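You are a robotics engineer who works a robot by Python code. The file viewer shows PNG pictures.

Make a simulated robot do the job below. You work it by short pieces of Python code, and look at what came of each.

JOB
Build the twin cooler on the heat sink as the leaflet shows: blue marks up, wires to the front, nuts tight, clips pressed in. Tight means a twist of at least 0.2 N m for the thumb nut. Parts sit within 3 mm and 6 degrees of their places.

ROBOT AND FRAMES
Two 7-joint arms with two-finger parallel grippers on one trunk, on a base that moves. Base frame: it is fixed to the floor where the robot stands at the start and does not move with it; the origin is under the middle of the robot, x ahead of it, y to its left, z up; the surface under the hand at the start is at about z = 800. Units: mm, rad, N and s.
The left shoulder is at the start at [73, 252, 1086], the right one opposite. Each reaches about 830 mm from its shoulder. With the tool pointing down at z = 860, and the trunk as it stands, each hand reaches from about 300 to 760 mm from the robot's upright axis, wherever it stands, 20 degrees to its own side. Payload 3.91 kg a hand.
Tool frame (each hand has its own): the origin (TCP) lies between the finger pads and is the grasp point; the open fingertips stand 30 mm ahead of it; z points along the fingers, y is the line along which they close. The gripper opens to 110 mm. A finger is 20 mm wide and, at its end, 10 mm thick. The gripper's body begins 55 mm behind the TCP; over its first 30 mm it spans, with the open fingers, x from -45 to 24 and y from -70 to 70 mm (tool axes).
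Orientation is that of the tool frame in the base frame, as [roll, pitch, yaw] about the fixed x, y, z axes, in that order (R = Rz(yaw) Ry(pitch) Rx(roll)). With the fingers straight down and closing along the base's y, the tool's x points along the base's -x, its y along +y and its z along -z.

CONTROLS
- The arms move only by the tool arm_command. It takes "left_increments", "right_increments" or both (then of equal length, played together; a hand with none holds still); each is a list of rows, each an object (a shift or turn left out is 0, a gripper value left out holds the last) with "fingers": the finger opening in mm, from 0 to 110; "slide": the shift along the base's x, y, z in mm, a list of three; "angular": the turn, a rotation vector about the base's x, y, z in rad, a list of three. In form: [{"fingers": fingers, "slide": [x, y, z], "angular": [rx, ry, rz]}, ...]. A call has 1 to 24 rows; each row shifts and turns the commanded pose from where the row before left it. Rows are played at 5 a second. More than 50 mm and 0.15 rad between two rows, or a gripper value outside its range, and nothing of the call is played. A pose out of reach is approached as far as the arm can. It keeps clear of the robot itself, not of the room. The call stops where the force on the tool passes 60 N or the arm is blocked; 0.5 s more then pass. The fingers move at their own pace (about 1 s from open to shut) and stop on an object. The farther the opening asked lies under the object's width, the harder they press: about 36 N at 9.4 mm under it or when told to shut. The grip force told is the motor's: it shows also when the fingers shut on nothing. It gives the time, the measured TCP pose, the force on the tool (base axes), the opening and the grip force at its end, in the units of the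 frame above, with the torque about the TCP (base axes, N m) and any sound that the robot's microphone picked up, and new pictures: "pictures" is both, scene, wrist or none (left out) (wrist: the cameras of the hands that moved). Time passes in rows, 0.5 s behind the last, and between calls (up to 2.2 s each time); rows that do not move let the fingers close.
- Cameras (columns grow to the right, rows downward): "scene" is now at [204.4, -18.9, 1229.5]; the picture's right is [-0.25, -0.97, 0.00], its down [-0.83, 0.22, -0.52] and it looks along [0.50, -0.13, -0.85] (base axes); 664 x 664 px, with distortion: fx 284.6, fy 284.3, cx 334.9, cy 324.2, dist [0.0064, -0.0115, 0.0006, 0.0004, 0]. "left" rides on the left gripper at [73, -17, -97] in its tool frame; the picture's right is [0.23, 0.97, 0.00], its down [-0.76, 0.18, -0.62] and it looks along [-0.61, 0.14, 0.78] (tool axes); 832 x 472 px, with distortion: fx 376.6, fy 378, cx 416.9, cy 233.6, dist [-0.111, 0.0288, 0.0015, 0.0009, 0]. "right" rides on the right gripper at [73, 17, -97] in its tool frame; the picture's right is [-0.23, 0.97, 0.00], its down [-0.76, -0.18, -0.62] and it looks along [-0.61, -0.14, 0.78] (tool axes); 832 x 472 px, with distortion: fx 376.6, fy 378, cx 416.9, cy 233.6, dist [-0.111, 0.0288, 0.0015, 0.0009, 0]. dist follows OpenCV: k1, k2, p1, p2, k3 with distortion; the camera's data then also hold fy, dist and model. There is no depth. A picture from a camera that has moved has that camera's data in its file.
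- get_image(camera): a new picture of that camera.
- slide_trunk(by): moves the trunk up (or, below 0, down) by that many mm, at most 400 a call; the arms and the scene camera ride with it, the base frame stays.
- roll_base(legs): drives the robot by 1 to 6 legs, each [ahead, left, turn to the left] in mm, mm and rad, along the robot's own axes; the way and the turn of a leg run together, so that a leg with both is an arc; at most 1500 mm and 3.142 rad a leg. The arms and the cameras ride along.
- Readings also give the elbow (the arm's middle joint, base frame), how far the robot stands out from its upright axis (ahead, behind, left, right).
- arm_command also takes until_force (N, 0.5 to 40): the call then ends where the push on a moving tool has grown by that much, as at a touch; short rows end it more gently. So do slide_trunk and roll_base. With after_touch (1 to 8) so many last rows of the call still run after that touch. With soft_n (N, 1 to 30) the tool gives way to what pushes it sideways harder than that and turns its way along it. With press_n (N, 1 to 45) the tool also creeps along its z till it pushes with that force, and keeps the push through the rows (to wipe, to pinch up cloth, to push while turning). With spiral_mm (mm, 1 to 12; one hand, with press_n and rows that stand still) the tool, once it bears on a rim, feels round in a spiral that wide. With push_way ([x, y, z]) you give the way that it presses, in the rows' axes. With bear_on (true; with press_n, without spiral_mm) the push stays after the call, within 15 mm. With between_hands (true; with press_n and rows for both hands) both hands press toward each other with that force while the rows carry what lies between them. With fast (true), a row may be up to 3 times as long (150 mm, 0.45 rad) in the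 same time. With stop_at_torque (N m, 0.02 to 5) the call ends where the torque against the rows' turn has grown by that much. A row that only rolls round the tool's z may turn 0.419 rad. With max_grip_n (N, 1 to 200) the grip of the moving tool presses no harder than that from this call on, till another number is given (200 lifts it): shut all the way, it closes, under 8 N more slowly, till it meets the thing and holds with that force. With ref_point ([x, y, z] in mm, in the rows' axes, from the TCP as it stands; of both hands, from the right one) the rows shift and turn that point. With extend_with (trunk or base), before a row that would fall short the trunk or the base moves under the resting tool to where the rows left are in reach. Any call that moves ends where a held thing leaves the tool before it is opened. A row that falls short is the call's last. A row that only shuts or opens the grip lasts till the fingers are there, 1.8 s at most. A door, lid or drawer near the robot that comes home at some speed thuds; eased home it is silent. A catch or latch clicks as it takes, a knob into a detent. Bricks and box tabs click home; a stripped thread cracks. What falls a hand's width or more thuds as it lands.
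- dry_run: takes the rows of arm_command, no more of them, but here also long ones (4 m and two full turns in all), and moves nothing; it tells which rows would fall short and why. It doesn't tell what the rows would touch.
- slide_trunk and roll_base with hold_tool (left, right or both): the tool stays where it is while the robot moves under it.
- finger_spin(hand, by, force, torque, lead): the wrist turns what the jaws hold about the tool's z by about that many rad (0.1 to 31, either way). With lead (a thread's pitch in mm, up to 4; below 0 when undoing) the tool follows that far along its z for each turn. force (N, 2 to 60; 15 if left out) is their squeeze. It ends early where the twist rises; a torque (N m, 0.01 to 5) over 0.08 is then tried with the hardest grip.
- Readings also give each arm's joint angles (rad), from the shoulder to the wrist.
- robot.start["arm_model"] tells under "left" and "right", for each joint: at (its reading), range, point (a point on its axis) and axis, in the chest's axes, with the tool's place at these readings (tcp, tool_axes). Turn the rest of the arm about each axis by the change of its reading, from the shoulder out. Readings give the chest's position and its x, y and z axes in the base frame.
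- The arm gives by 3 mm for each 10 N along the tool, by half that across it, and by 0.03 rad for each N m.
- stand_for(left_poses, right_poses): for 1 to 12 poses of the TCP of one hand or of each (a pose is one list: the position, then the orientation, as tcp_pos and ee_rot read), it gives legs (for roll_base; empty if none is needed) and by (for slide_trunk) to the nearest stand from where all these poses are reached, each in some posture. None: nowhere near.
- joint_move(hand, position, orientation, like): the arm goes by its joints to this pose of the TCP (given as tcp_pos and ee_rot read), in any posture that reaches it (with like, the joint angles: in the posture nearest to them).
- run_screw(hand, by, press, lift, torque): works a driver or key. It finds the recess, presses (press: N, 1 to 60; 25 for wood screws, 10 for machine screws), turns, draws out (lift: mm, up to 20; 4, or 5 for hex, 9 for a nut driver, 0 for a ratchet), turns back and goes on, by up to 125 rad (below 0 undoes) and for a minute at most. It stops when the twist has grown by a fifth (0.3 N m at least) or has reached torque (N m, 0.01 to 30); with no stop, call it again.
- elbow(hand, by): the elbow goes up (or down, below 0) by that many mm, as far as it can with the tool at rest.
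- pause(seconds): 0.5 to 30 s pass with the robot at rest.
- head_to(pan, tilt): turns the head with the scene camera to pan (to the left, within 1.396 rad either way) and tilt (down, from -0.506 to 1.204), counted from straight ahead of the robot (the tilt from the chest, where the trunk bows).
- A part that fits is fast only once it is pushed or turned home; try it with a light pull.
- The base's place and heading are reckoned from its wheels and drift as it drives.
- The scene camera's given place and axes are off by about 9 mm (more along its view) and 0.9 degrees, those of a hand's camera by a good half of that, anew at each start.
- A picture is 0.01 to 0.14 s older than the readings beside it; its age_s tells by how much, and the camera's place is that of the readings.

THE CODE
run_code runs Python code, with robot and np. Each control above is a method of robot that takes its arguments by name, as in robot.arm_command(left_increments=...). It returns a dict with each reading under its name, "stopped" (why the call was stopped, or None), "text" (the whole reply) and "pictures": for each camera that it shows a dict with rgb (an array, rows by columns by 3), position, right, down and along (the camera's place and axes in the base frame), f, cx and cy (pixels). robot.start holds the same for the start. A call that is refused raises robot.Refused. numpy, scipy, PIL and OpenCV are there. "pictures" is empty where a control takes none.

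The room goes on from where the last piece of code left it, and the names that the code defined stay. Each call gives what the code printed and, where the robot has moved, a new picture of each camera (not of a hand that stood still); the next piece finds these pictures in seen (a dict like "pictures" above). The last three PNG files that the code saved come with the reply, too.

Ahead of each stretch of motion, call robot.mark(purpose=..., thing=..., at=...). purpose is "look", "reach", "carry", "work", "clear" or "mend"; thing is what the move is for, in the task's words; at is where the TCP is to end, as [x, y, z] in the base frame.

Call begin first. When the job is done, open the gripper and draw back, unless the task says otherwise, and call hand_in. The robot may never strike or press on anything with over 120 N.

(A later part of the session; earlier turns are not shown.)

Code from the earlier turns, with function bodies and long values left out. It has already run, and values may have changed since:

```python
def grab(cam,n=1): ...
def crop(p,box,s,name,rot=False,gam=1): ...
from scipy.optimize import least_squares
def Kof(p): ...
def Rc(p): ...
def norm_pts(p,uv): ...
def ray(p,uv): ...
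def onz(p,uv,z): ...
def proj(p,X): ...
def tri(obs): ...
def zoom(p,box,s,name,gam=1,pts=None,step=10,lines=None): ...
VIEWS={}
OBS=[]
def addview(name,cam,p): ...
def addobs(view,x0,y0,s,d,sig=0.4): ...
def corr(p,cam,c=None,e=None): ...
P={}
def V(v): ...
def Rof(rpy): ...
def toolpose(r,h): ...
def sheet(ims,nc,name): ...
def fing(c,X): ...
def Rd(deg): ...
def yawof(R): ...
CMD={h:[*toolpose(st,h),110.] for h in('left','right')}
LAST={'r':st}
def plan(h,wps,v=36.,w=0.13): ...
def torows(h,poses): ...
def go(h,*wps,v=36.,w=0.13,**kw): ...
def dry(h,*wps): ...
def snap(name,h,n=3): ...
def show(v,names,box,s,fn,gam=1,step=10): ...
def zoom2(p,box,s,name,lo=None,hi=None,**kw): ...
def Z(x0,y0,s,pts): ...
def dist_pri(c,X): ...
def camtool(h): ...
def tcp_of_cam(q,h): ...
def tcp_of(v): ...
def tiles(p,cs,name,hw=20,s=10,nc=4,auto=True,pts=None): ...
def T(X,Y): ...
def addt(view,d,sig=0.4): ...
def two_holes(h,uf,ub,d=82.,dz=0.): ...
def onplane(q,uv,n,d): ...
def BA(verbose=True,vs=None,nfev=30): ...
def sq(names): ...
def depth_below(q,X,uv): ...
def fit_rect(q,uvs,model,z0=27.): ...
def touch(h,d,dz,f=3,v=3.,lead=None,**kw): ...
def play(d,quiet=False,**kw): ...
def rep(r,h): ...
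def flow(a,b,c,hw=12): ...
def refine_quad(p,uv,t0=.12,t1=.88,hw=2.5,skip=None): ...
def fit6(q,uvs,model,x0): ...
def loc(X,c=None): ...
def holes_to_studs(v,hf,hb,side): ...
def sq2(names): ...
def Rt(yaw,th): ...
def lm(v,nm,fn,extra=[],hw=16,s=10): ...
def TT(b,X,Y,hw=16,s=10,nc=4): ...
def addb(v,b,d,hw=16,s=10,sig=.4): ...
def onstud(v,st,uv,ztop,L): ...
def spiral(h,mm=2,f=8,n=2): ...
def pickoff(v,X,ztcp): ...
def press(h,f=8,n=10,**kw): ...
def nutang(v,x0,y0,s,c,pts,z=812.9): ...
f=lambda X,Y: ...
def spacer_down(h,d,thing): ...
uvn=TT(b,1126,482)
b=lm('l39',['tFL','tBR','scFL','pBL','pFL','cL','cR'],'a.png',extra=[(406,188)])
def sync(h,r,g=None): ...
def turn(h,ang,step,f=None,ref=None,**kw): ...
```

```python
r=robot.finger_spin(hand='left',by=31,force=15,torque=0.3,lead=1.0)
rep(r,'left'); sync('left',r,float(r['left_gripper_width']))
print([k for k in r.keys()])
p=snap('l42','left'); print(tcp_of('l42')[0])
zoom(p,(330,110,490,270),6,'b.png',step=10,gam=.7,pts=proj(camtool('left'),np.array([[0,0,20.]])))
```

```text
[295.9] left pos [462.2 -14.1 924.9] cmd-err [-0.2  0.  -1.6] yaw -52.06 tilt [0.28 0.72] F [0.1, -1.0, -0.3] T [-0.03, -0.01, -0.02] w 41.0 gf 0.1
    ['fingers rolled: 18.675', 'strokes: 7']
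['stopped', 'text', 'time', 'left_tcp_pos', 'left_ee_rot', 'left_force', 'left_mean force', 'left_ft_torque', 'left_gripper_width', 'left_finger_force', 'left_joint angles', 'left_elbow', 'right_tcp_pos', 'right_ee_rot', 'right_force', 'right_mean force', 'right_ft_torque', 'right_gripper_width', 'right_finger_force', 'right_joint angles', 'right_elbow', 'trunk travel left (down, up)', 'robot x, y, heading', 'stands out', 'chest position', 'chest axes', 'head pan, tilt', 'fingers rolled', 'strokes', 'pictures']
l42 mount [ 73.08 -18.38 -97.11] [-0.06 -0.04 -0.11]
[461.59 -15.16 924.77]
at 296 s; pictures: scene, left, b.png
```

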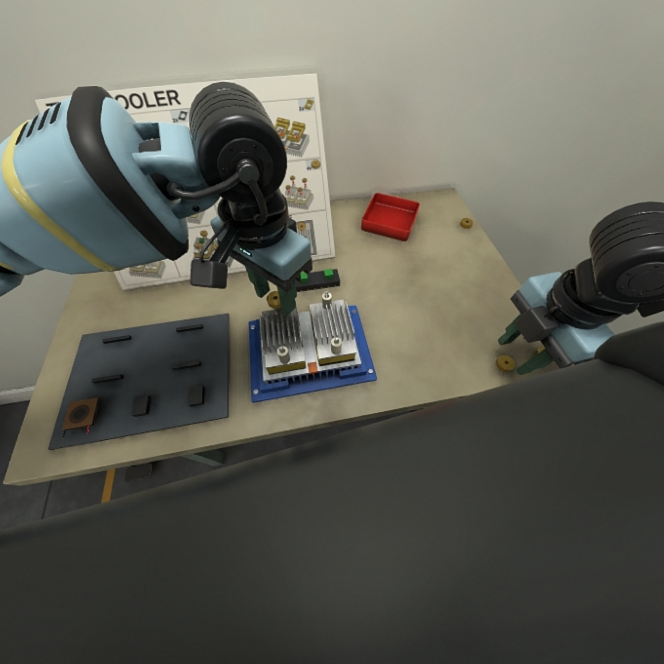

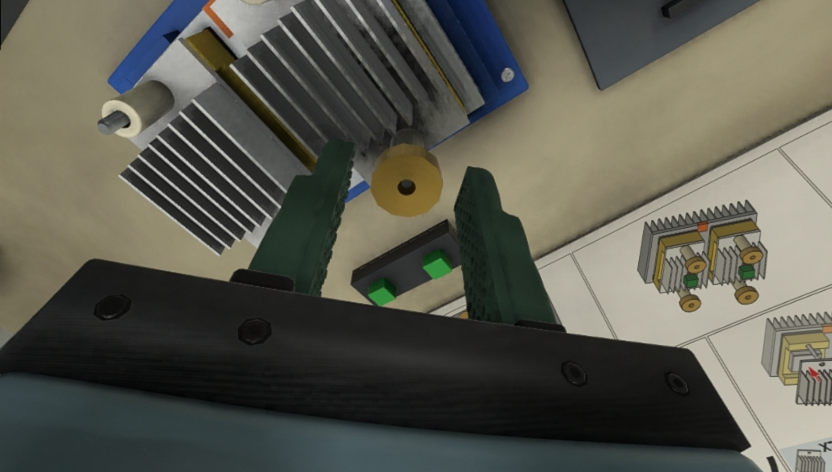

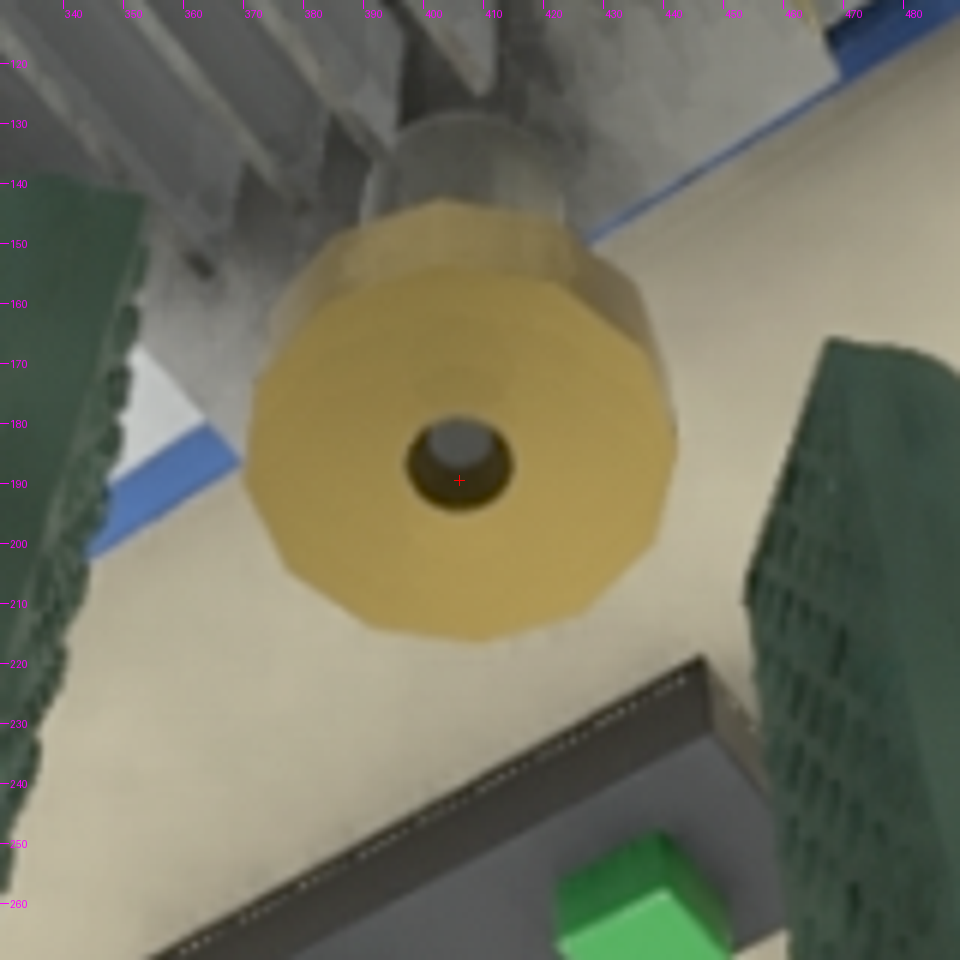

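```python
print(r['text']); b42=lm('l42',['tFR','cL','cR','scBL','pBL','mBR'],'a.png',hw=20,s=8)
```

```text
time: 295.9
left_tcp_pos: [462.2, -14.1, 924.9]
left_ee_rot: [3.13, -0.007, 2.233]
left_force: [0.1, -1.0, -0.3]
left_mean force: [-0.04, 0.08, -0.26]
left_ft_torque: [-0.03, -0.01, -0.02]
left_gripper_width: 41.0
left_finger_force: 0.1
left_joint angles: [2.035, 0.182, -1.417, 1.676, -1.63, 1.731, -2.566]
left_elbow: [408.8, 283.4, 1072.6]
right_tcp_pos: [305.8, -353.2, 864.2]
right_ee_rot: [3.141, 0.003, -1.598]
right_force: [-0.7, -0.2, 0.2]
right_mean force: [0.14, 0.21, -0.23]
right_ft_torque: [0.0, 0.0, -0.01]
right_gripper_width: 41.5
right_finger_force: 0.0
right_joint angles: [1.765, 1.573, -1.382, 2.512, 1.452, -1.478, -0.599]
right_elbow: [102.2, -584.0, 1087.2]
trunk travel left (down, up): [-354.0, 161.0]
robot x, y, heading: [-3.5, -1.0, 0.0]
stands out: [520.0, 305.0, 341.0, 652.0]
chest position: [55.3, 1.2, 1099.0]
chest axes: [[0.8616, 0.0, -0.5075], [0.0, 1.0, 0.0], [0.5075, 0.0, 0.8616]]
head pan, tilt: [-0.255, 1.023]
fingers rolled: 18.675
strokes: 7
at 296 s; pictures: a.png
```

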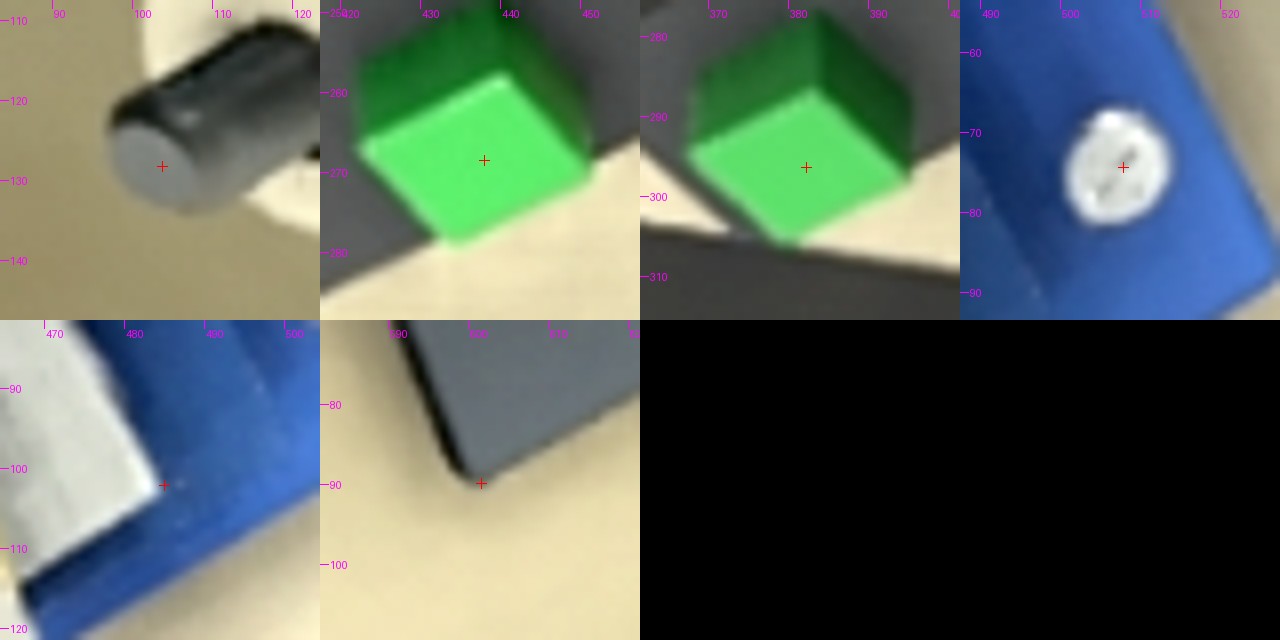

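```python
addb('l42',b42,{'tFR':(153,163),'cL':(477,161),'cR':(799,169),'scBL':(1117,168),'pBL':(162,495),'mBR':(475,487)},20,8)
BA(False)
def zon(v,uv,xy):
    q=V(v); zs=np.arange(870,925,.05); u=proj(q,np.c_[np.tile(xy[:2],(len(zs),1)),zs]); i=np.argmin(np.linalg.norm(u-uv,axis=1)); return round(zs[i],2),np.round(u[i]-uv,1)
t,R=tcp_of('l42'); print(t,np.degrees(R[:2,2]))
print('nut top',zon('l42',(330+460/6-.5,110+464/6-.5),P['tBL']),'tip',zon('l42',(330+460/6-.5,110+441/6-.5),P['tBL']))
print('stud in tool',R.T@(P['tBL']-t))
zoom(VIEWS['l33'][1],(205,80,285,145),12,'a.png',pts=proj(V('l33'),np.array([[*P['tFR'][:2],z] for z in (888,889,890,891)])))
```

```text
cost 253.6 rms 0.31 big: [('l0', 'sC', array([-0.6, -1.3])), ('l1', 'cR', array([-1.2, -0.4])), ('l12', 'tFL', array([0.8, 1.4])), ('l12', 'pFL', array([1.3, 0.3])), ('l13', 'tFL', array([0. , 1.3])), ('r4', 'sC', array([1.4, 0.4])), ('r8', 'B1b', array([1.3, 0.1])), ('r8', 'B1c', array([-1.3,  0.9])), ('r10', 'sB', array([0.3, 1.9])), ('r10', 'mBR', array([-1.4,  0.1])), ('r16', 'nB', array([-1.3,  0.9]))] GP [ 0.89  9.81 29.59] [0.12 0.07 0.48] fing rms 0.56
left mount [ 71.16 -11.74 -97.58] [ 0.31 -0.33  0.23] sd [0.13 0.29 0.32]
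right mount [ 81.66  21.37 -99.36] [-0.5   0.4  -0.13] sd [0.15 0.32 0.37]
[461.77 -14.83 924.71] [0.34 0.75]
nut top (np.float64(903.2), array([ 0.2, -0. ])) tip (np.float64(900.45), array([0.3, 0. ]))
stud in tool [ 0.26 -0.04 24.85]
at 296 s; pictures: a.png
```

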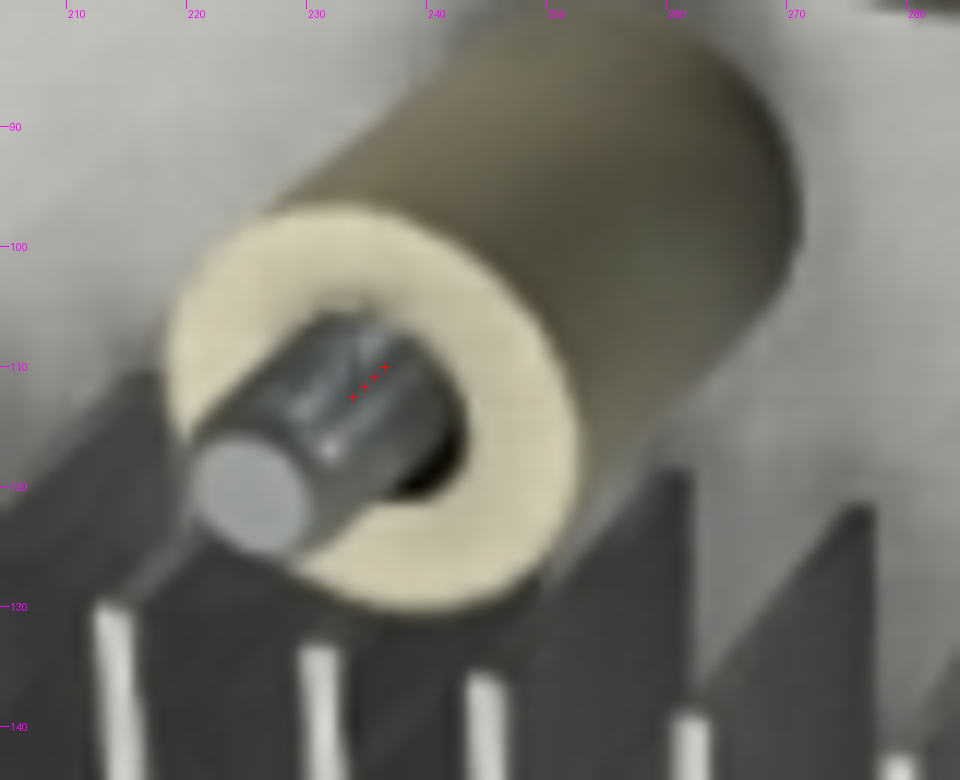

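```python
r=robot.finger_spin(hand='left',by=18,force=15,torque=0.3,lead=1.0)
rep(r,'left'); sync('left',r,float(r['left_gripper_width']))
p=snap('l43','left'); print(tcp_of('l43')[0])
zoom(p,(330,110,490,270),6,'b.png',step=10,gam=.7,pts=proj(camtool('left'),np.array([[0,0,20.]])))
```

```text
[331.9] left pos [461.8 -14.  924.7] cmd-err [-0.4  0.1 -0.2] yaw 0.15 tilt [0.57 0.44] F [0.1, 0.9, -0.5] T [0.03, -0.03, 0.01] w 40.7 gf 0.0
    ['fingers rolled: 5.358', 'strokes: 4', 'stopped: the twist at the wrist rose to the torque asked for']
l43 mount [ 73.68 -18.17 -97.68] [-0.01 -0.1  -0.08]
[461.76 -15.06 925.2 ]
at 332 s; pictures: scene, left, b.png
```

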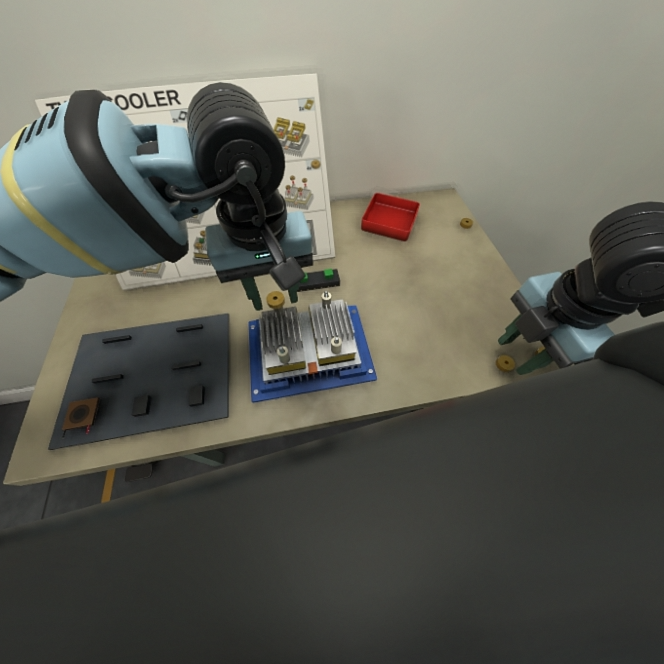

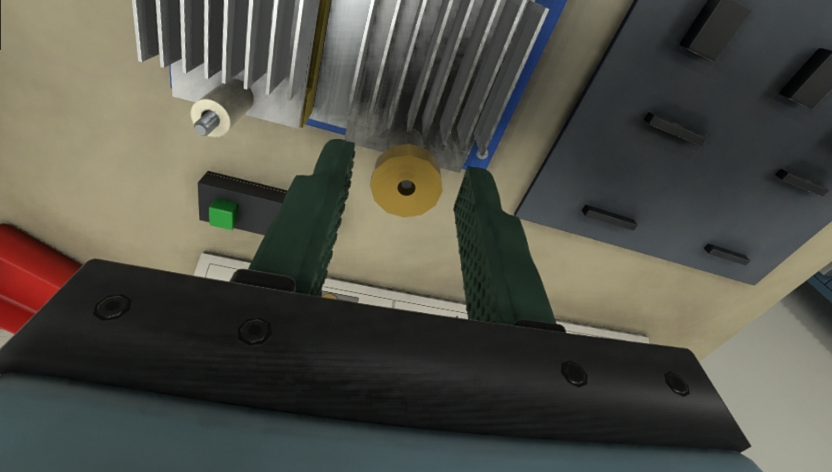

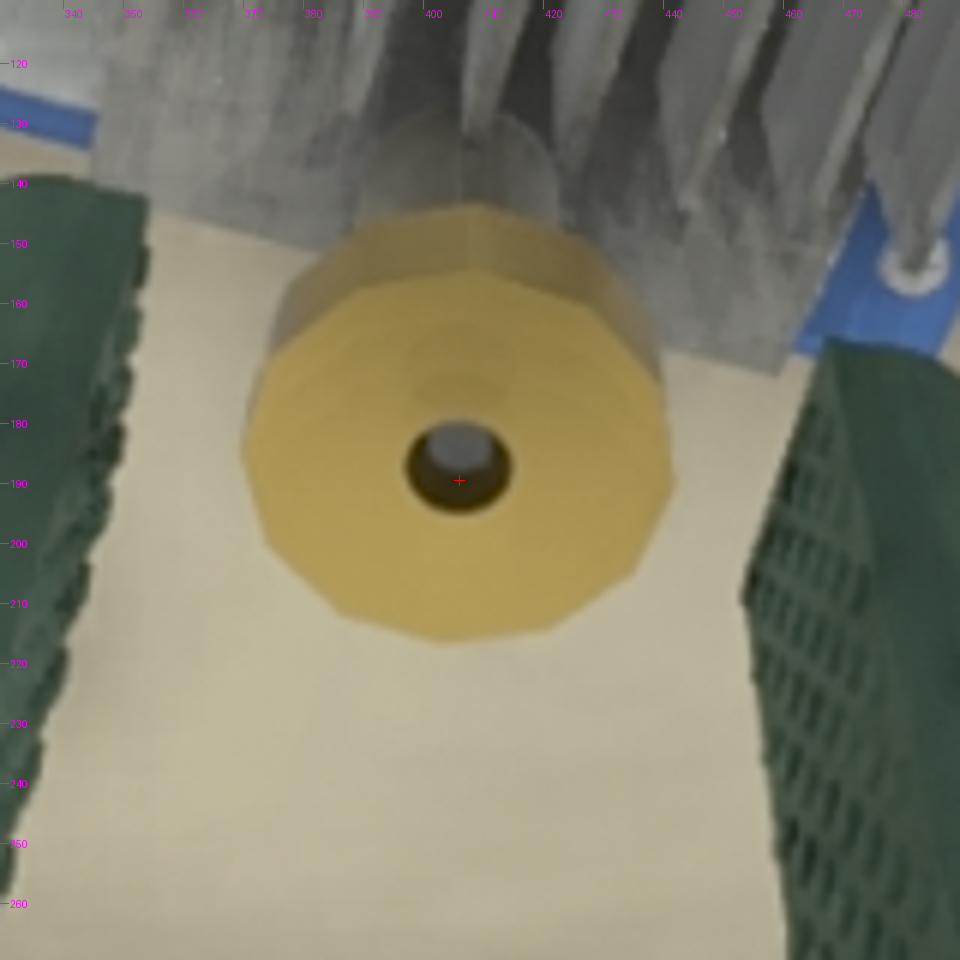

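```python
c=CMD['left'][0].copy()
robot.mark(purpose='clear',thing='first thumb nut',at=[500,190,970])
r=go('left',([c[0],c[1],955],),([500,190,970],Rd(-4.8),32),v=36)
p=snap('r43','right')
zoom(p,(365,120,455,205),10,'b.png',gam=.9,pts=proj(V('r43'),np.array([P['nC']])))
b=lm('r43',['nC'],'a.png')
```

```text
[333.9] left pos [500.3 189.2 971. ] cmd-err [ 0.3 -0.8  1. ] yaw -4.56 tilt [-0.02 -0.26] F [0.3, -0.1, 0.0] T [0.0, -0.03, 0.0] w 31.9 gf 0.0
    ["left joints allow a turn about the tool's z of: [0.873, -5.061]"]
r43 mount [ 75.34  18.41 -96.52] [-0.02 -0.01  0.03]
at 334 s; pictures: scene, left, b.png, a.png
```

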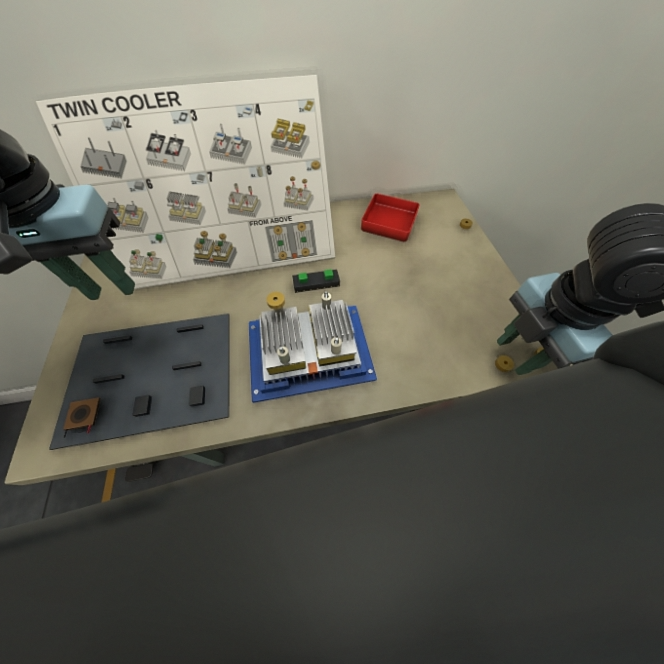

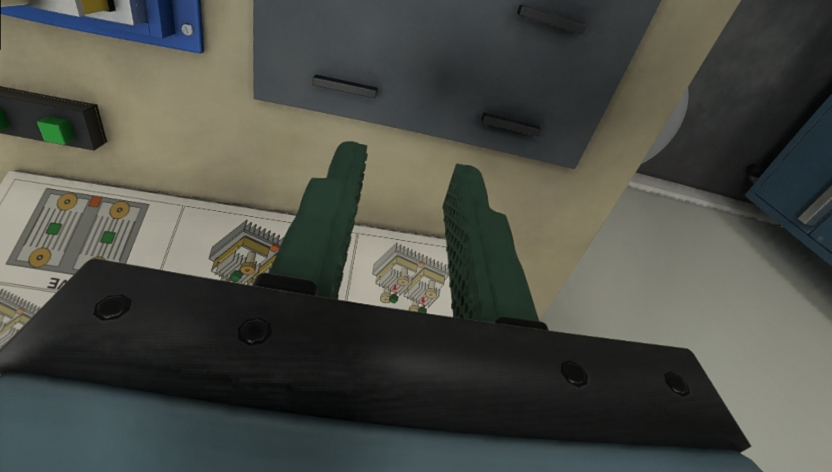

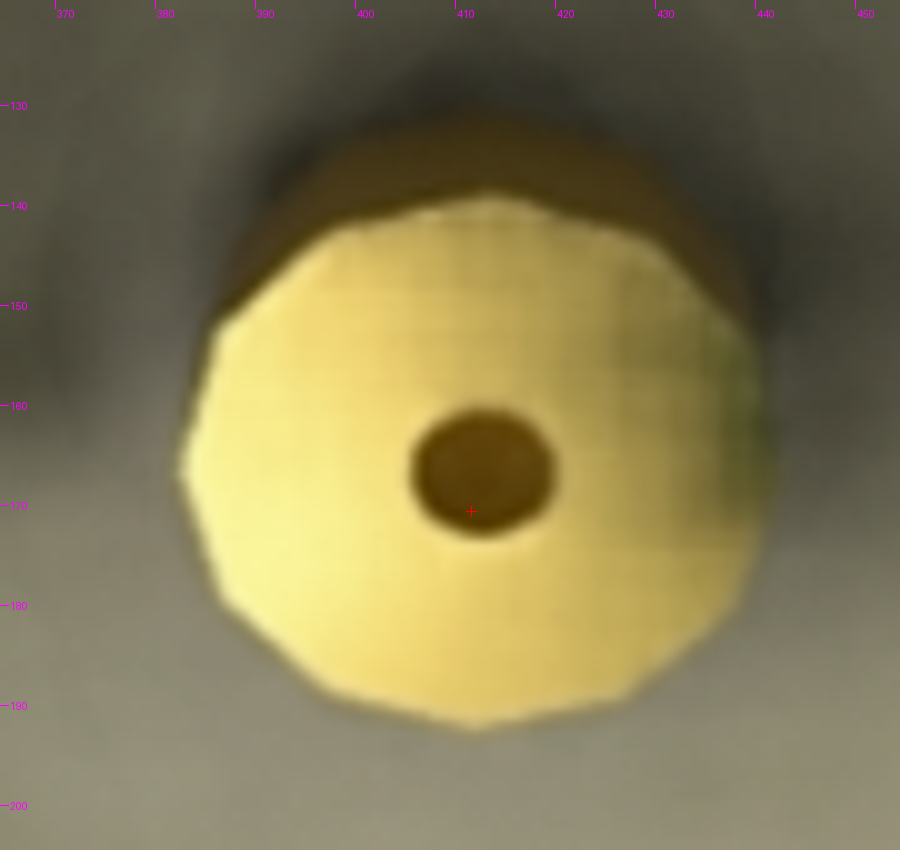

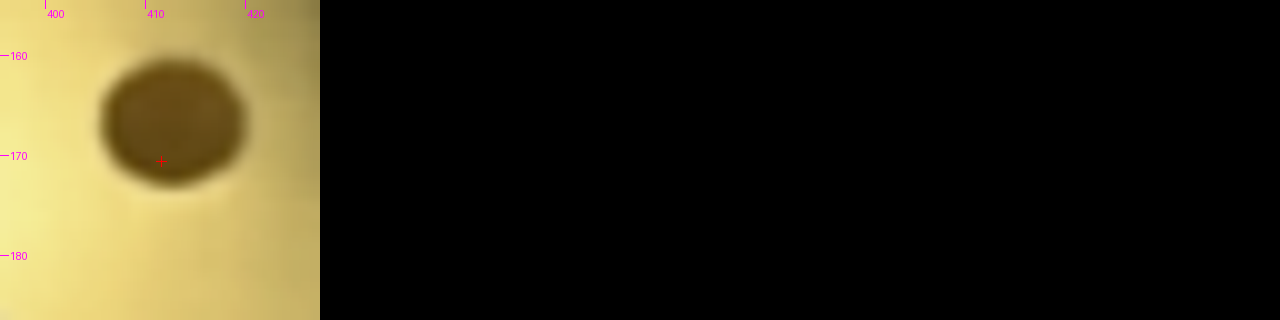

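```python
addb('r43',b,{'nC':(174,123)}); addobs('r42',100,0,2,{'nC':(621.5,335)}); BA(['nC'])
def nutfit(h,c,corners,Rn=13.55):
    m=camtool(h); corners=np.array(corners,float)
    def f(x):
        D=np.array([onz(m,u,x[2])-x[:3] for u in corners]); a=np.arctan2(D[:,1],D[:,0])
        k=np.round((a-x[3])/(np.pi/6)); X=x[:3]+Rn*np.c_[np.cos(x[3]+k*np.pi/6),np.sin(x[3]+k*np.pi/6),0*k]
        return np.r_[(proj(m,X)-corners).ravel(),2*(proj(m,x[None,:3])[0]-c)]
    best=None
    for z0 in (20,50):
        for a0 in (0,.26):
            s=least_squares(f,np.r_[onz(m,c,z0),a0])
            if best is None or s.cost<best.cost: best=s
    print('nut in tool',best.x[:3],'corner angle %.1f'%(np.degrees(best.x[3])%30),'rms %.2f'%np.sqrt(np.mean(best.fun**2))); return best.x
f=lambda X,Y:(365+X/10-.5,120+Y/10-.5)
x=nutfit('right',f(484,473),[f(*u) for u in [(493,192),(330,228),(218,330),(178,468),(220,600),(326,695),(476,732),(625,699),(737,605),(650,238)]])
t,R=tcp_of('r43'); print(R.T@(P['nC']-t))
robot.mark(purpose='reach',thing='second thumb nut',at=[float(P['nC'][0]),float(P['nC'][1]),832.5])
tgt=pickoff('r43',P['nC'],832.7)
r=go('right',(tgt,None,38),v=16)
p=snap('r44','right')
zoom(p,(360,150,460,250),9,'b.png',gam=.9,pts=proj(camtool('right'),np.array([[0,0,20.]])))
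```

```text
cost 255.4 rms 0.31 big: [('l0', 'sC', array([-0.6, -1.3])), ('l1', 'cR', array([-1.2, -0.4])), ('l12', 'tFL', array([0.8, 1.4])), ('l12', 'pFL', array([1.3, 0.3])), ('l13', 'tFL', array([0. , 1.3])), ('r4', 'sC', array([1.4, 0.4])), ('r8', 'B1b', array([1.3, 0. ])), ('r8', 'B1c', array([-1.3,  0.9])), ('r10', 'sB', array([0.3, 1.9])), ('r10', 'mBR', array([-1.4,  0.1])), ('r16', 'nB', array([-1.3,  0.9]))] GP [ 0.88  9.81 29.52] [0.12 0.07 0.48] fing rms 0.56
left mount [ 71.13 -11.73 -97.62] [ 0.32 -0.34  0.24] sd [0.13 0.29 0.32]
right mount [ 81.61  21.35 -99.41] [-0.49  0.4  -0.13] sd [0.15 0.32 0.36]
nC [ 303.64 -354.18  812.9 ] [0.3  0.32 0.45]
nut in tool [ 1.45  1.98 48.59] corner angle 14.5 rms 0.22
[ 0.23  1.7  50.78]
tcp [ 305.37 -354.19  863.68] yaw 88.41 cmd [ 303.89 -353.99  864.  ] -> [ 302.16 -353.98  833.02]
[334.9] right pos [ 303.3 -354.1  832.6] cmd-err [ 1.14 -0.12 -0.42] yaw 88.44 tilt [-0.14  0.29] F [-0.5, 0.0, -0.2] T [0.01, -0.03, 0.01] w 37.6 gf 0.0
    ["right joints allow a turn about the tool's z of: [3.491, -2.269]"]
r44 mount [ 71.69  16.69 -96.82] [0.15 0.19 0.1 ]
at 335 s; pictures: scene, right, b.png
```

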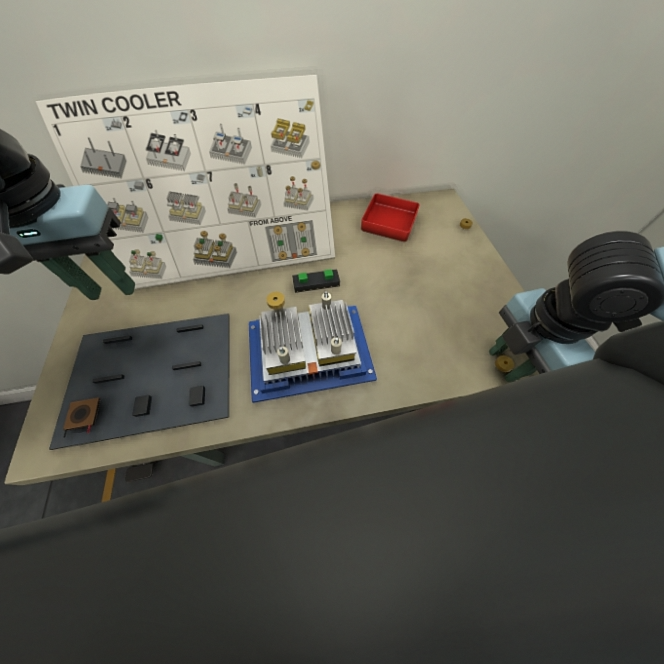

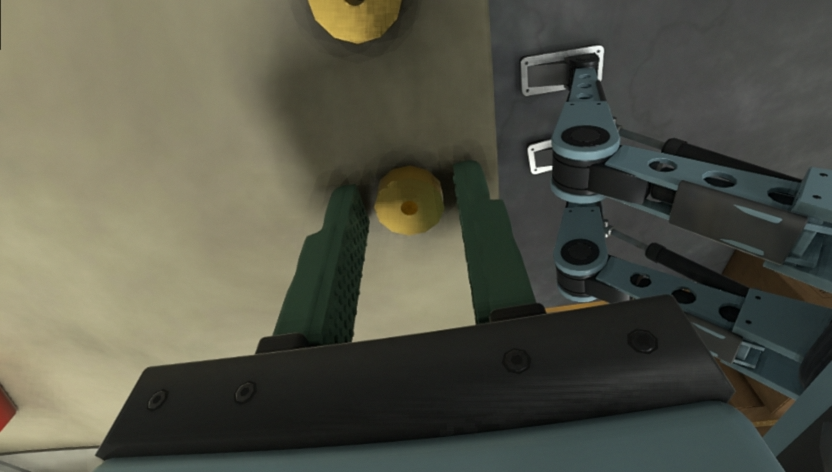

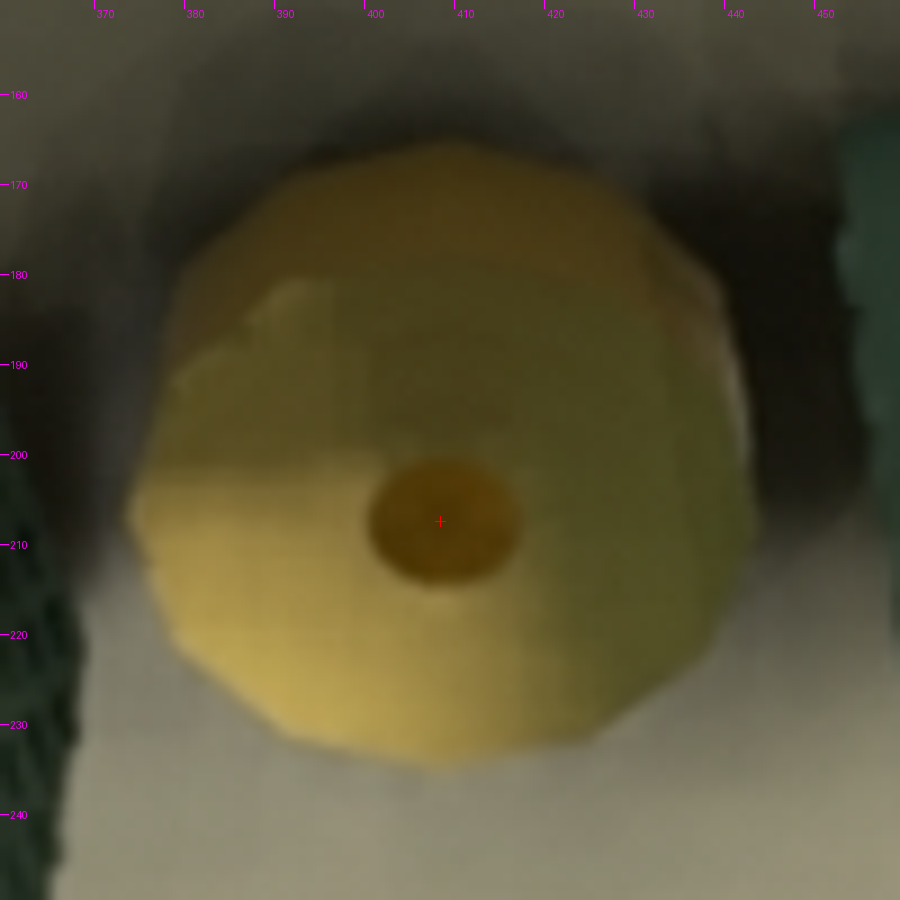

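```python
f=lambda X,Y:(360+X/9-.5,150+Y/9-.5)
x=nutfit('right',f(445,524),[f(*u) for u in [(127,516),(760,522),(450,770),(283,735),(590,742),(175,645),(710,655)]])
f=lambda X,Y:(330+X/6-.5,110+Y/6-.5)
x=nutfit('left',f(460,468),[f(*u) for u in [(478,268),(588,305),(662,388),(677,483),(634,574),(550,630),(441,646),(337,614),(265,544),(241,450),(275,355),(362,288)]])
r=go('right',(None,None,14))
p=snap('r45','right')
zoom(p,(360,150,460,250),9,'b.png',gam=.9,pts=proj(camtool('right'),np.array([[0,0,20.]])))
print(tcp_of('r44')[0],tcp_of('r45')[0])
```

```text
nut in tool [ 0.87  0.41 18.62] corner angle 14.1 rms 0.39
nut in tool [-0.7   0.06 22.64] corner angle 22.9 rms 0.23
[335.5] right pos [ 303.3 -354.   832.8] cmd-err [ 1.14 -0.02 -0.22] yaw 88.44 tilt [-0.14  0.18] F [-0.1, -0.5, 0.5] T [0.01, -0.04, 0.0] w 25.0 gf 36.0
    ["right joints allow a turn about the tool's z of: [3.491, -2.269]"]
r45 mount [ 71.88  16.69 -96.67] [0.17 0.09 0.09]
[ 304.03 -352.66  831.92] [ 304.06 -352.58  832.11]
at 336 s; pictures: scene, right, b.png
```

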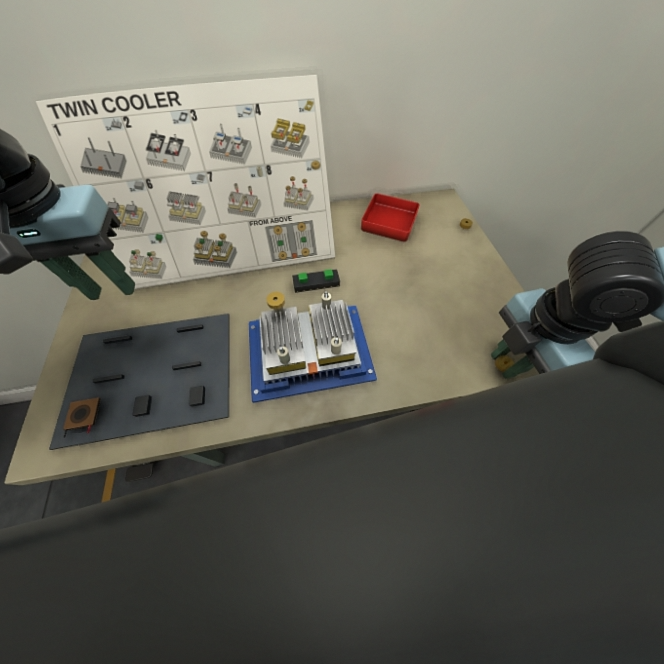

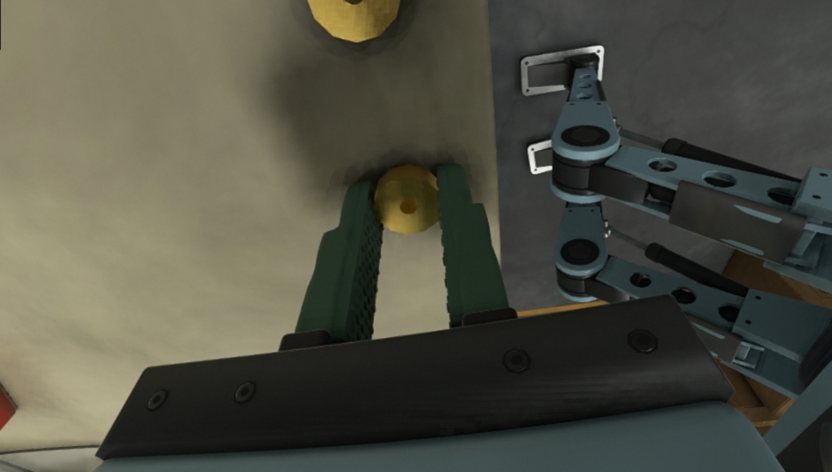

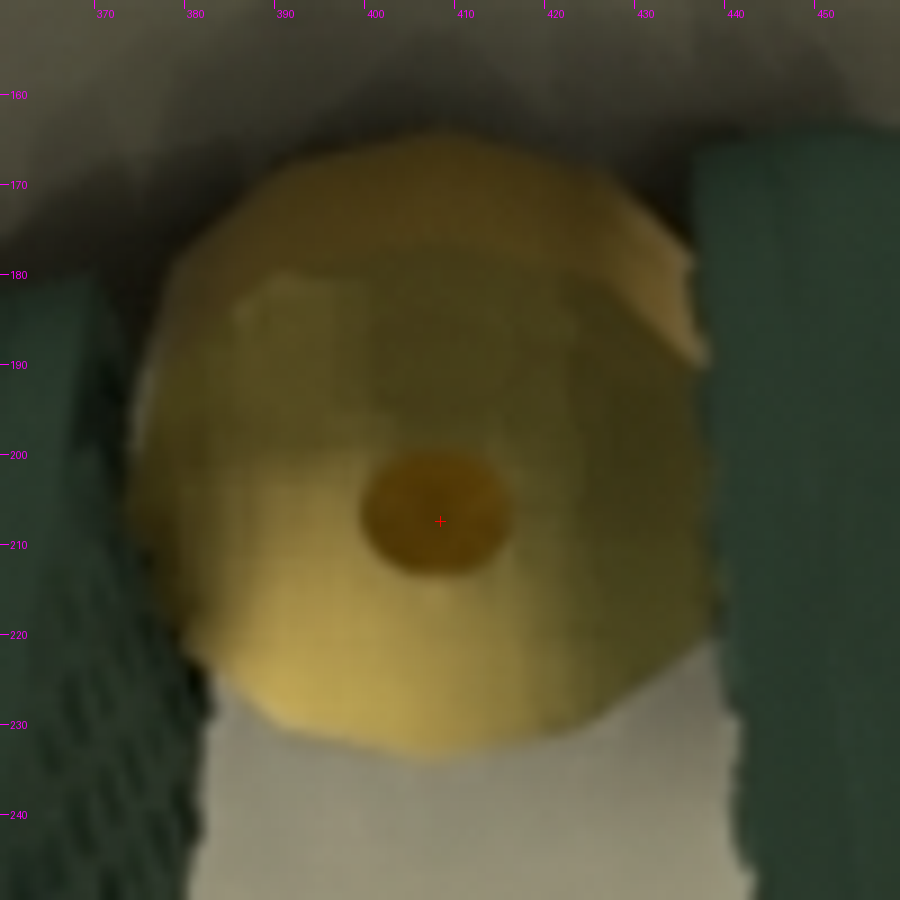

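```python
zt=19.3; uvn=(407.9,206.5); a=onz(camtool('right'),uvn,zt); print(a)
st=P['tFR']; R=Rd(248); xy=(st-R@np.array([a[0],a[1],0]))[:2]+[0,.3]
robot.mark(purpose='carry',thing='second thumb nut',at=[float(st[0]),float(st[1]),931])
c=CMD['right'][0]
wps=[([c[0]+5,c[1],858],Rd(92)),([368,-315,905],Rd(135)),([388,-185,955],Rd(195)),([xy[0]+2,xy[1]-8,966],Rd(242)),([*xy,959],R),([*xy,941],)]
dry('right',*wps)
r=go('right',*wps,v=32,w=.145)
p=snap('r46','right')
show('r46',['tFL','tFR','tBR','tBL','scBL','scBR','scFL','scFR','cL','cR','pBR','pBL','pFR','pFL','nD','nB','mBR','oL','oR'],(0,0,832,472),1.5,'a.png',step=50)
```

```text
[ 0.97  0.04 19.3 ]
every row is in reach
[340.4] right pos [374.  -83.4 941.3] cmd-err [0.76 0.33 0.3 ] yaw -112.16 tilt [-0.01  0.07] F [0.2, -0.1, -0.5] T [-0.03, 0.02, -0.01] w 24.9 gf 35.8
    ["right joints allow a turn about the tool's z of: [5.585, -0.349]"]
r46 mount [ 72.29  17.08 -94.94] [ 0.03  0.21 -0.09]
at 340 s; pictures: scene, right, a.png
```

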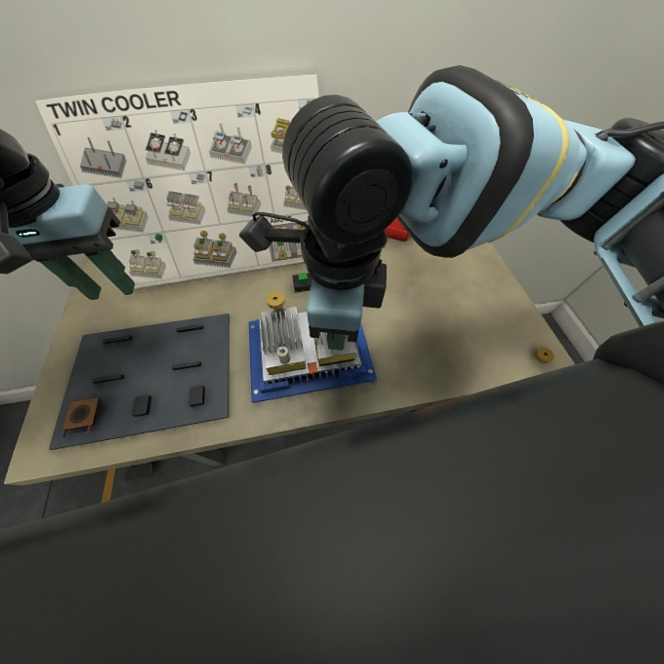

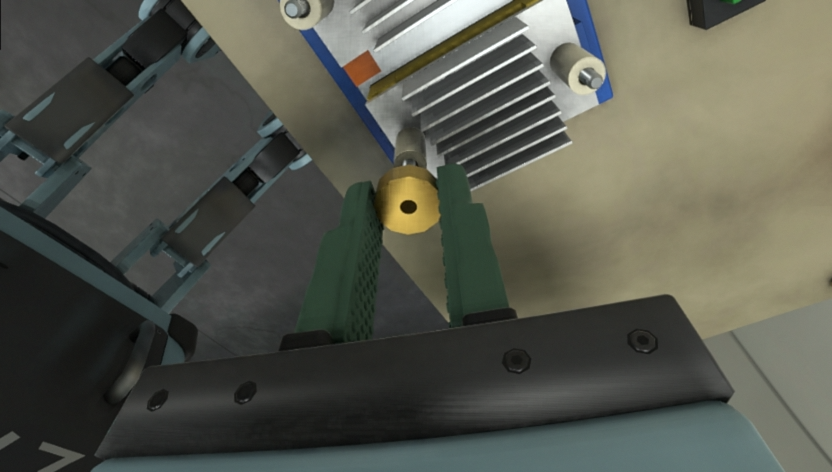

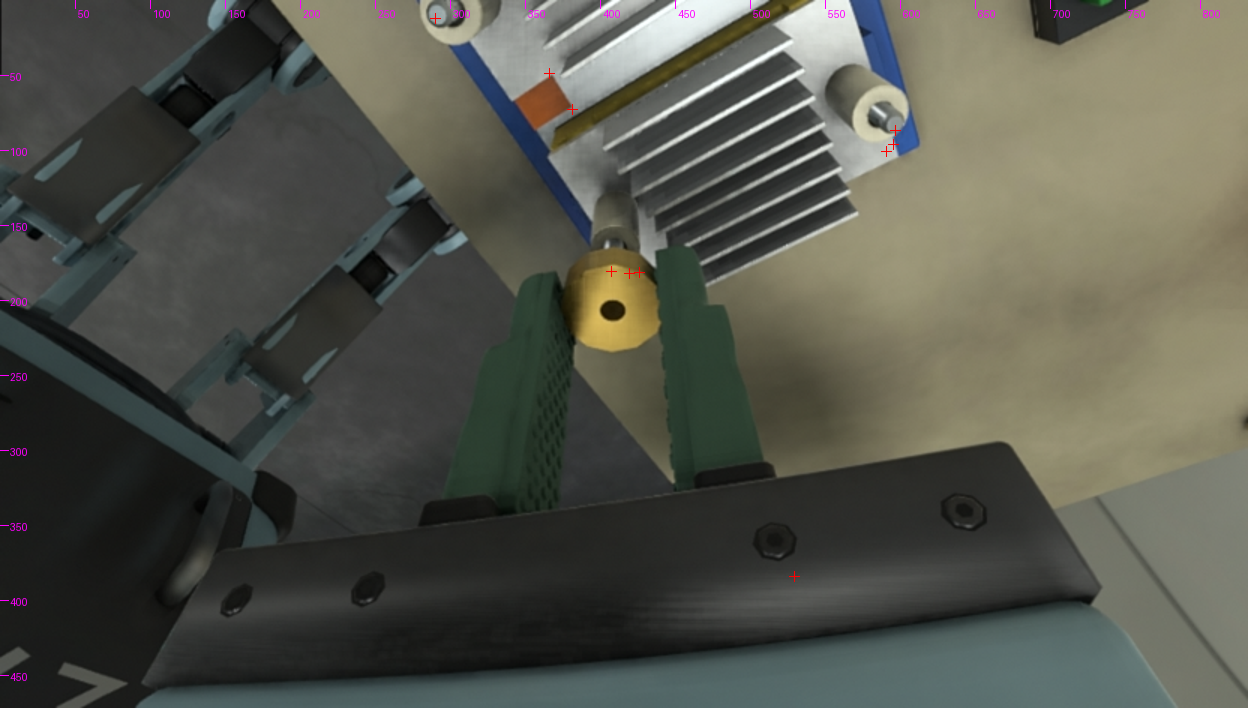

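```python
b=lm('r46',['tFL','tBR','oL','oR'],'a.png')
zoom(p,(360,140,460,250),9,'b.png',gam=.8,pts=proj(camtool('right'),np.array([[0,0,20.]])))
```

```text
at 340 s; pictures: a.png, b.png
```

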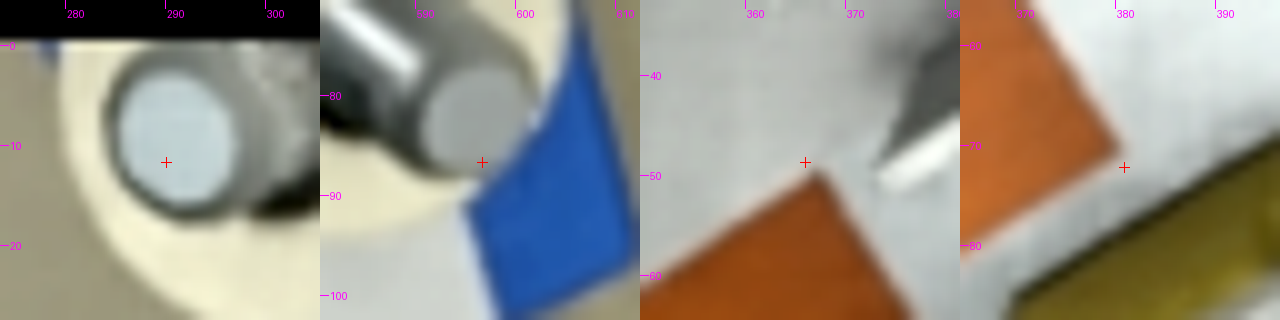

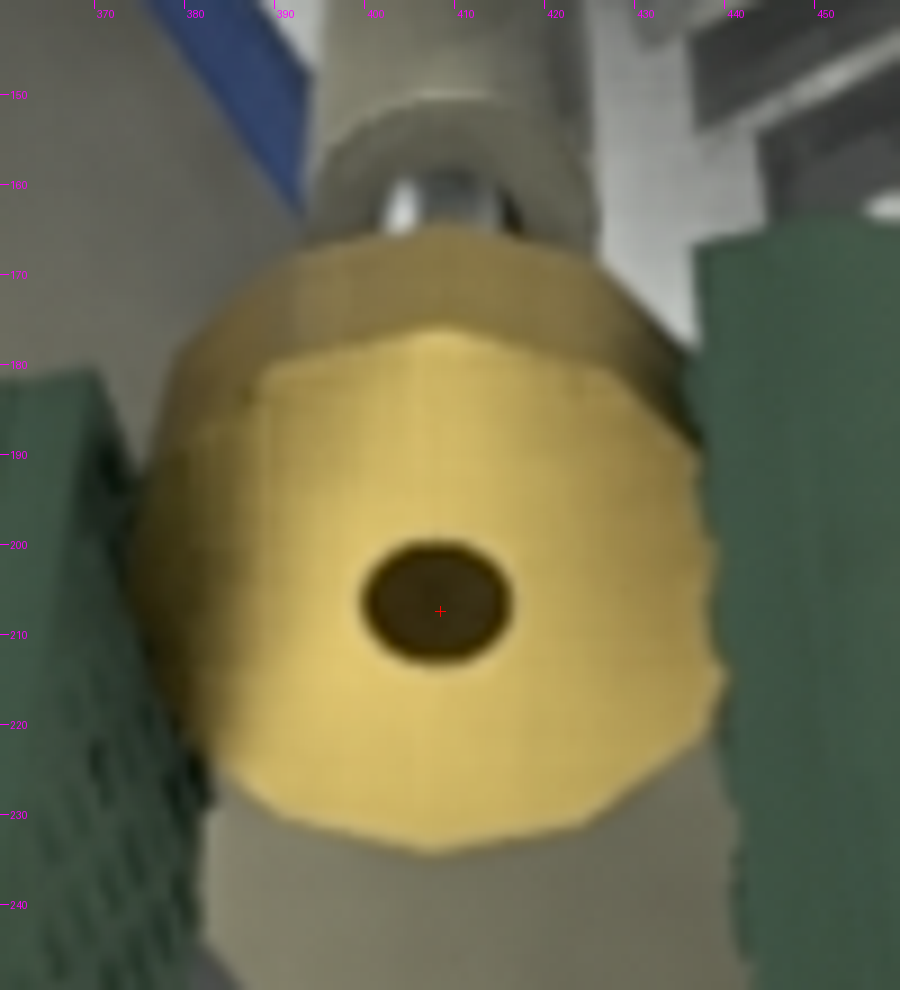

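```python
addb('r46',b,{'tFL':(178,138),'tBR':(475,121),'oL':(821,170),'oR':(1122,151)}); BA(False)
f=lambda X,Y:(360+X/9-.5,140+Y/9-.5)
uvn=f(437,602)
x=nutfit('right',uvn,[f(*u) for u in [(441,326),(610,366),(268,366),(284,820),(433,856),(586,826)]])
d=onstud('r46','tFR',uvn,19.3,12.4)
def ring(c,r,z,n=60): a=np.linspace(0,2*np.pi,n); return np.c_[c[0]+r*np.cos(a),c[1]+r*np.sin(a),np.full(n,z)]
q=V('r46'); zoom(q,(380,115,440,175),14,'a.png',gam=.8,lines=[proj(q,ring(P['tFR'],7.5,890)),proj(q,ring(P['tFR'],3,890)),proj(q,ring(P['tFR'],7.5,865))])
```

```text
cost 278.9 rms 0.32 big: [('l0', 'sC', array([-0.6, -1.3])), ('l12', 'tFL', array([0.8, 1.4])), ('l12', 'pFL', array([1.3, 0.3])), ('l13', 'tFL', array([0. , 1.3])), ('r4', 'sC', array([1.4, 0.4])), ('r8', 'B1b', array([1.4, 0. ])), ('r8', 'B1c', array([-1.3,  0.8])), ('r10', 'sB', array([0.3, 1.9])), ('r10', 'mBR', array([-1.4,  0.1])), ('r16', 'nB', array([-1.3,  0.9])), ('r46', 'oL', array([-1. , -1.7]))] GP [ 0.86  9.8  29.42] [0.12 0.07 0.47] fing rms 0.57
left mount [ 71.03 -11.71 -97.65] [ 0.34 -0.34  0.24] sd [0.13 0.29 0.32]
right mount [ 81.46  21.37 -99.53] [-0.45  0.38 -0.13] sd [0.15 0.31 0.36]
nut in tool [ 1.78  0.33 17.86] corner angle 14.1 rms 0.25
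tcp [373.31 -84.55 940.02] yaw -112.21 tilt [0.13 0.37] cmd [373.24 -83.73 941.  ] top in tool [ 0.92  0.1  19.3 ] d [-0.11  0.42 -8.4 ]
at 340 s; pictures: a.png
```

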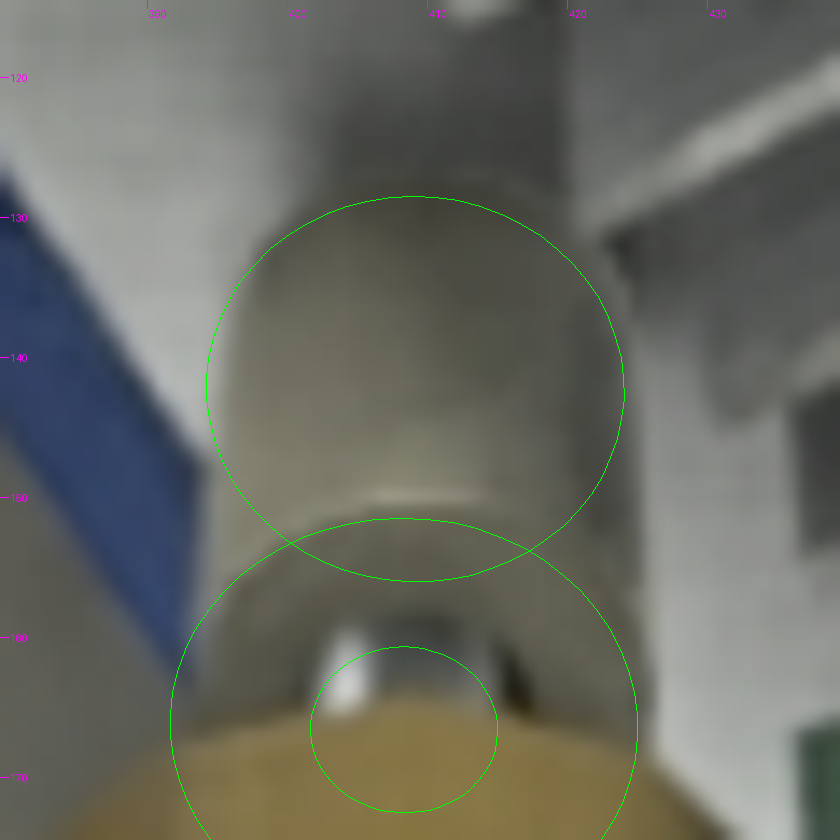

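```python
OBS[:]=[o for o in OBS if not(o[0]=='r46' and o[1]=='oL')]; BA(False)
zt=18.6; d=onstud('r46','tFR',uvn,zt,12.4)
q=V('r46'); zoom(q,(380,115,440,175),14,'a.png',gam=.8,lines=[proj(q,ring(P['tFR'],7.5,890)),proj(q,ring(P['tFR'],3,890)),proj(q,ring(P['tFR'],7.5,865))])
```

```text
cost 260.4 rms 0.31 big: [('l0', 'sC', array([-0.6, -1.3])), ('l1', 'cR', array([-1.2, -0.4])), ('l12', 'tFL', array([0.8, 1.4])), ('l12', 'pFL', array([1.3, 0.3])), ('l13', 'tFL', array([-0. ,  1.3])), ('r4', 'sC', array([1.4, 0.4])), ('r8', 'B1b', array([1.3, 0. ])), ('r8', 'B1c', array([-1.3,  0.9])), ('r10', 'sB', array([0.3, 1.9])), ('r10', 'mBR', array([-1.4,  0.1])), ('r16', 'nB', array([-1.3,  0.9]))] GP [ 0.86  9.81 29.46] [0.12 0.07 0.47] fing rms 0.57
left mount [ 71.08 -11.72 -97.62] [ 0.32 -0.34  0.24] sd [0.13 0.29 0.32]
right mount [ 81.55  21.34 -99.46] [-0.48  0.4  -0.12] sd [0.15 0.31 0.36]
tcp [373.31 -84.71 940.09] yaw -112.16 tilt [0.09 0.25] cmd [373.24 -83.73 941.  ] top in tool [ 1.43  0.23 18.6 ] d [-0.43  0.2  -9.21]
at 340 s; pictures: a.png
```

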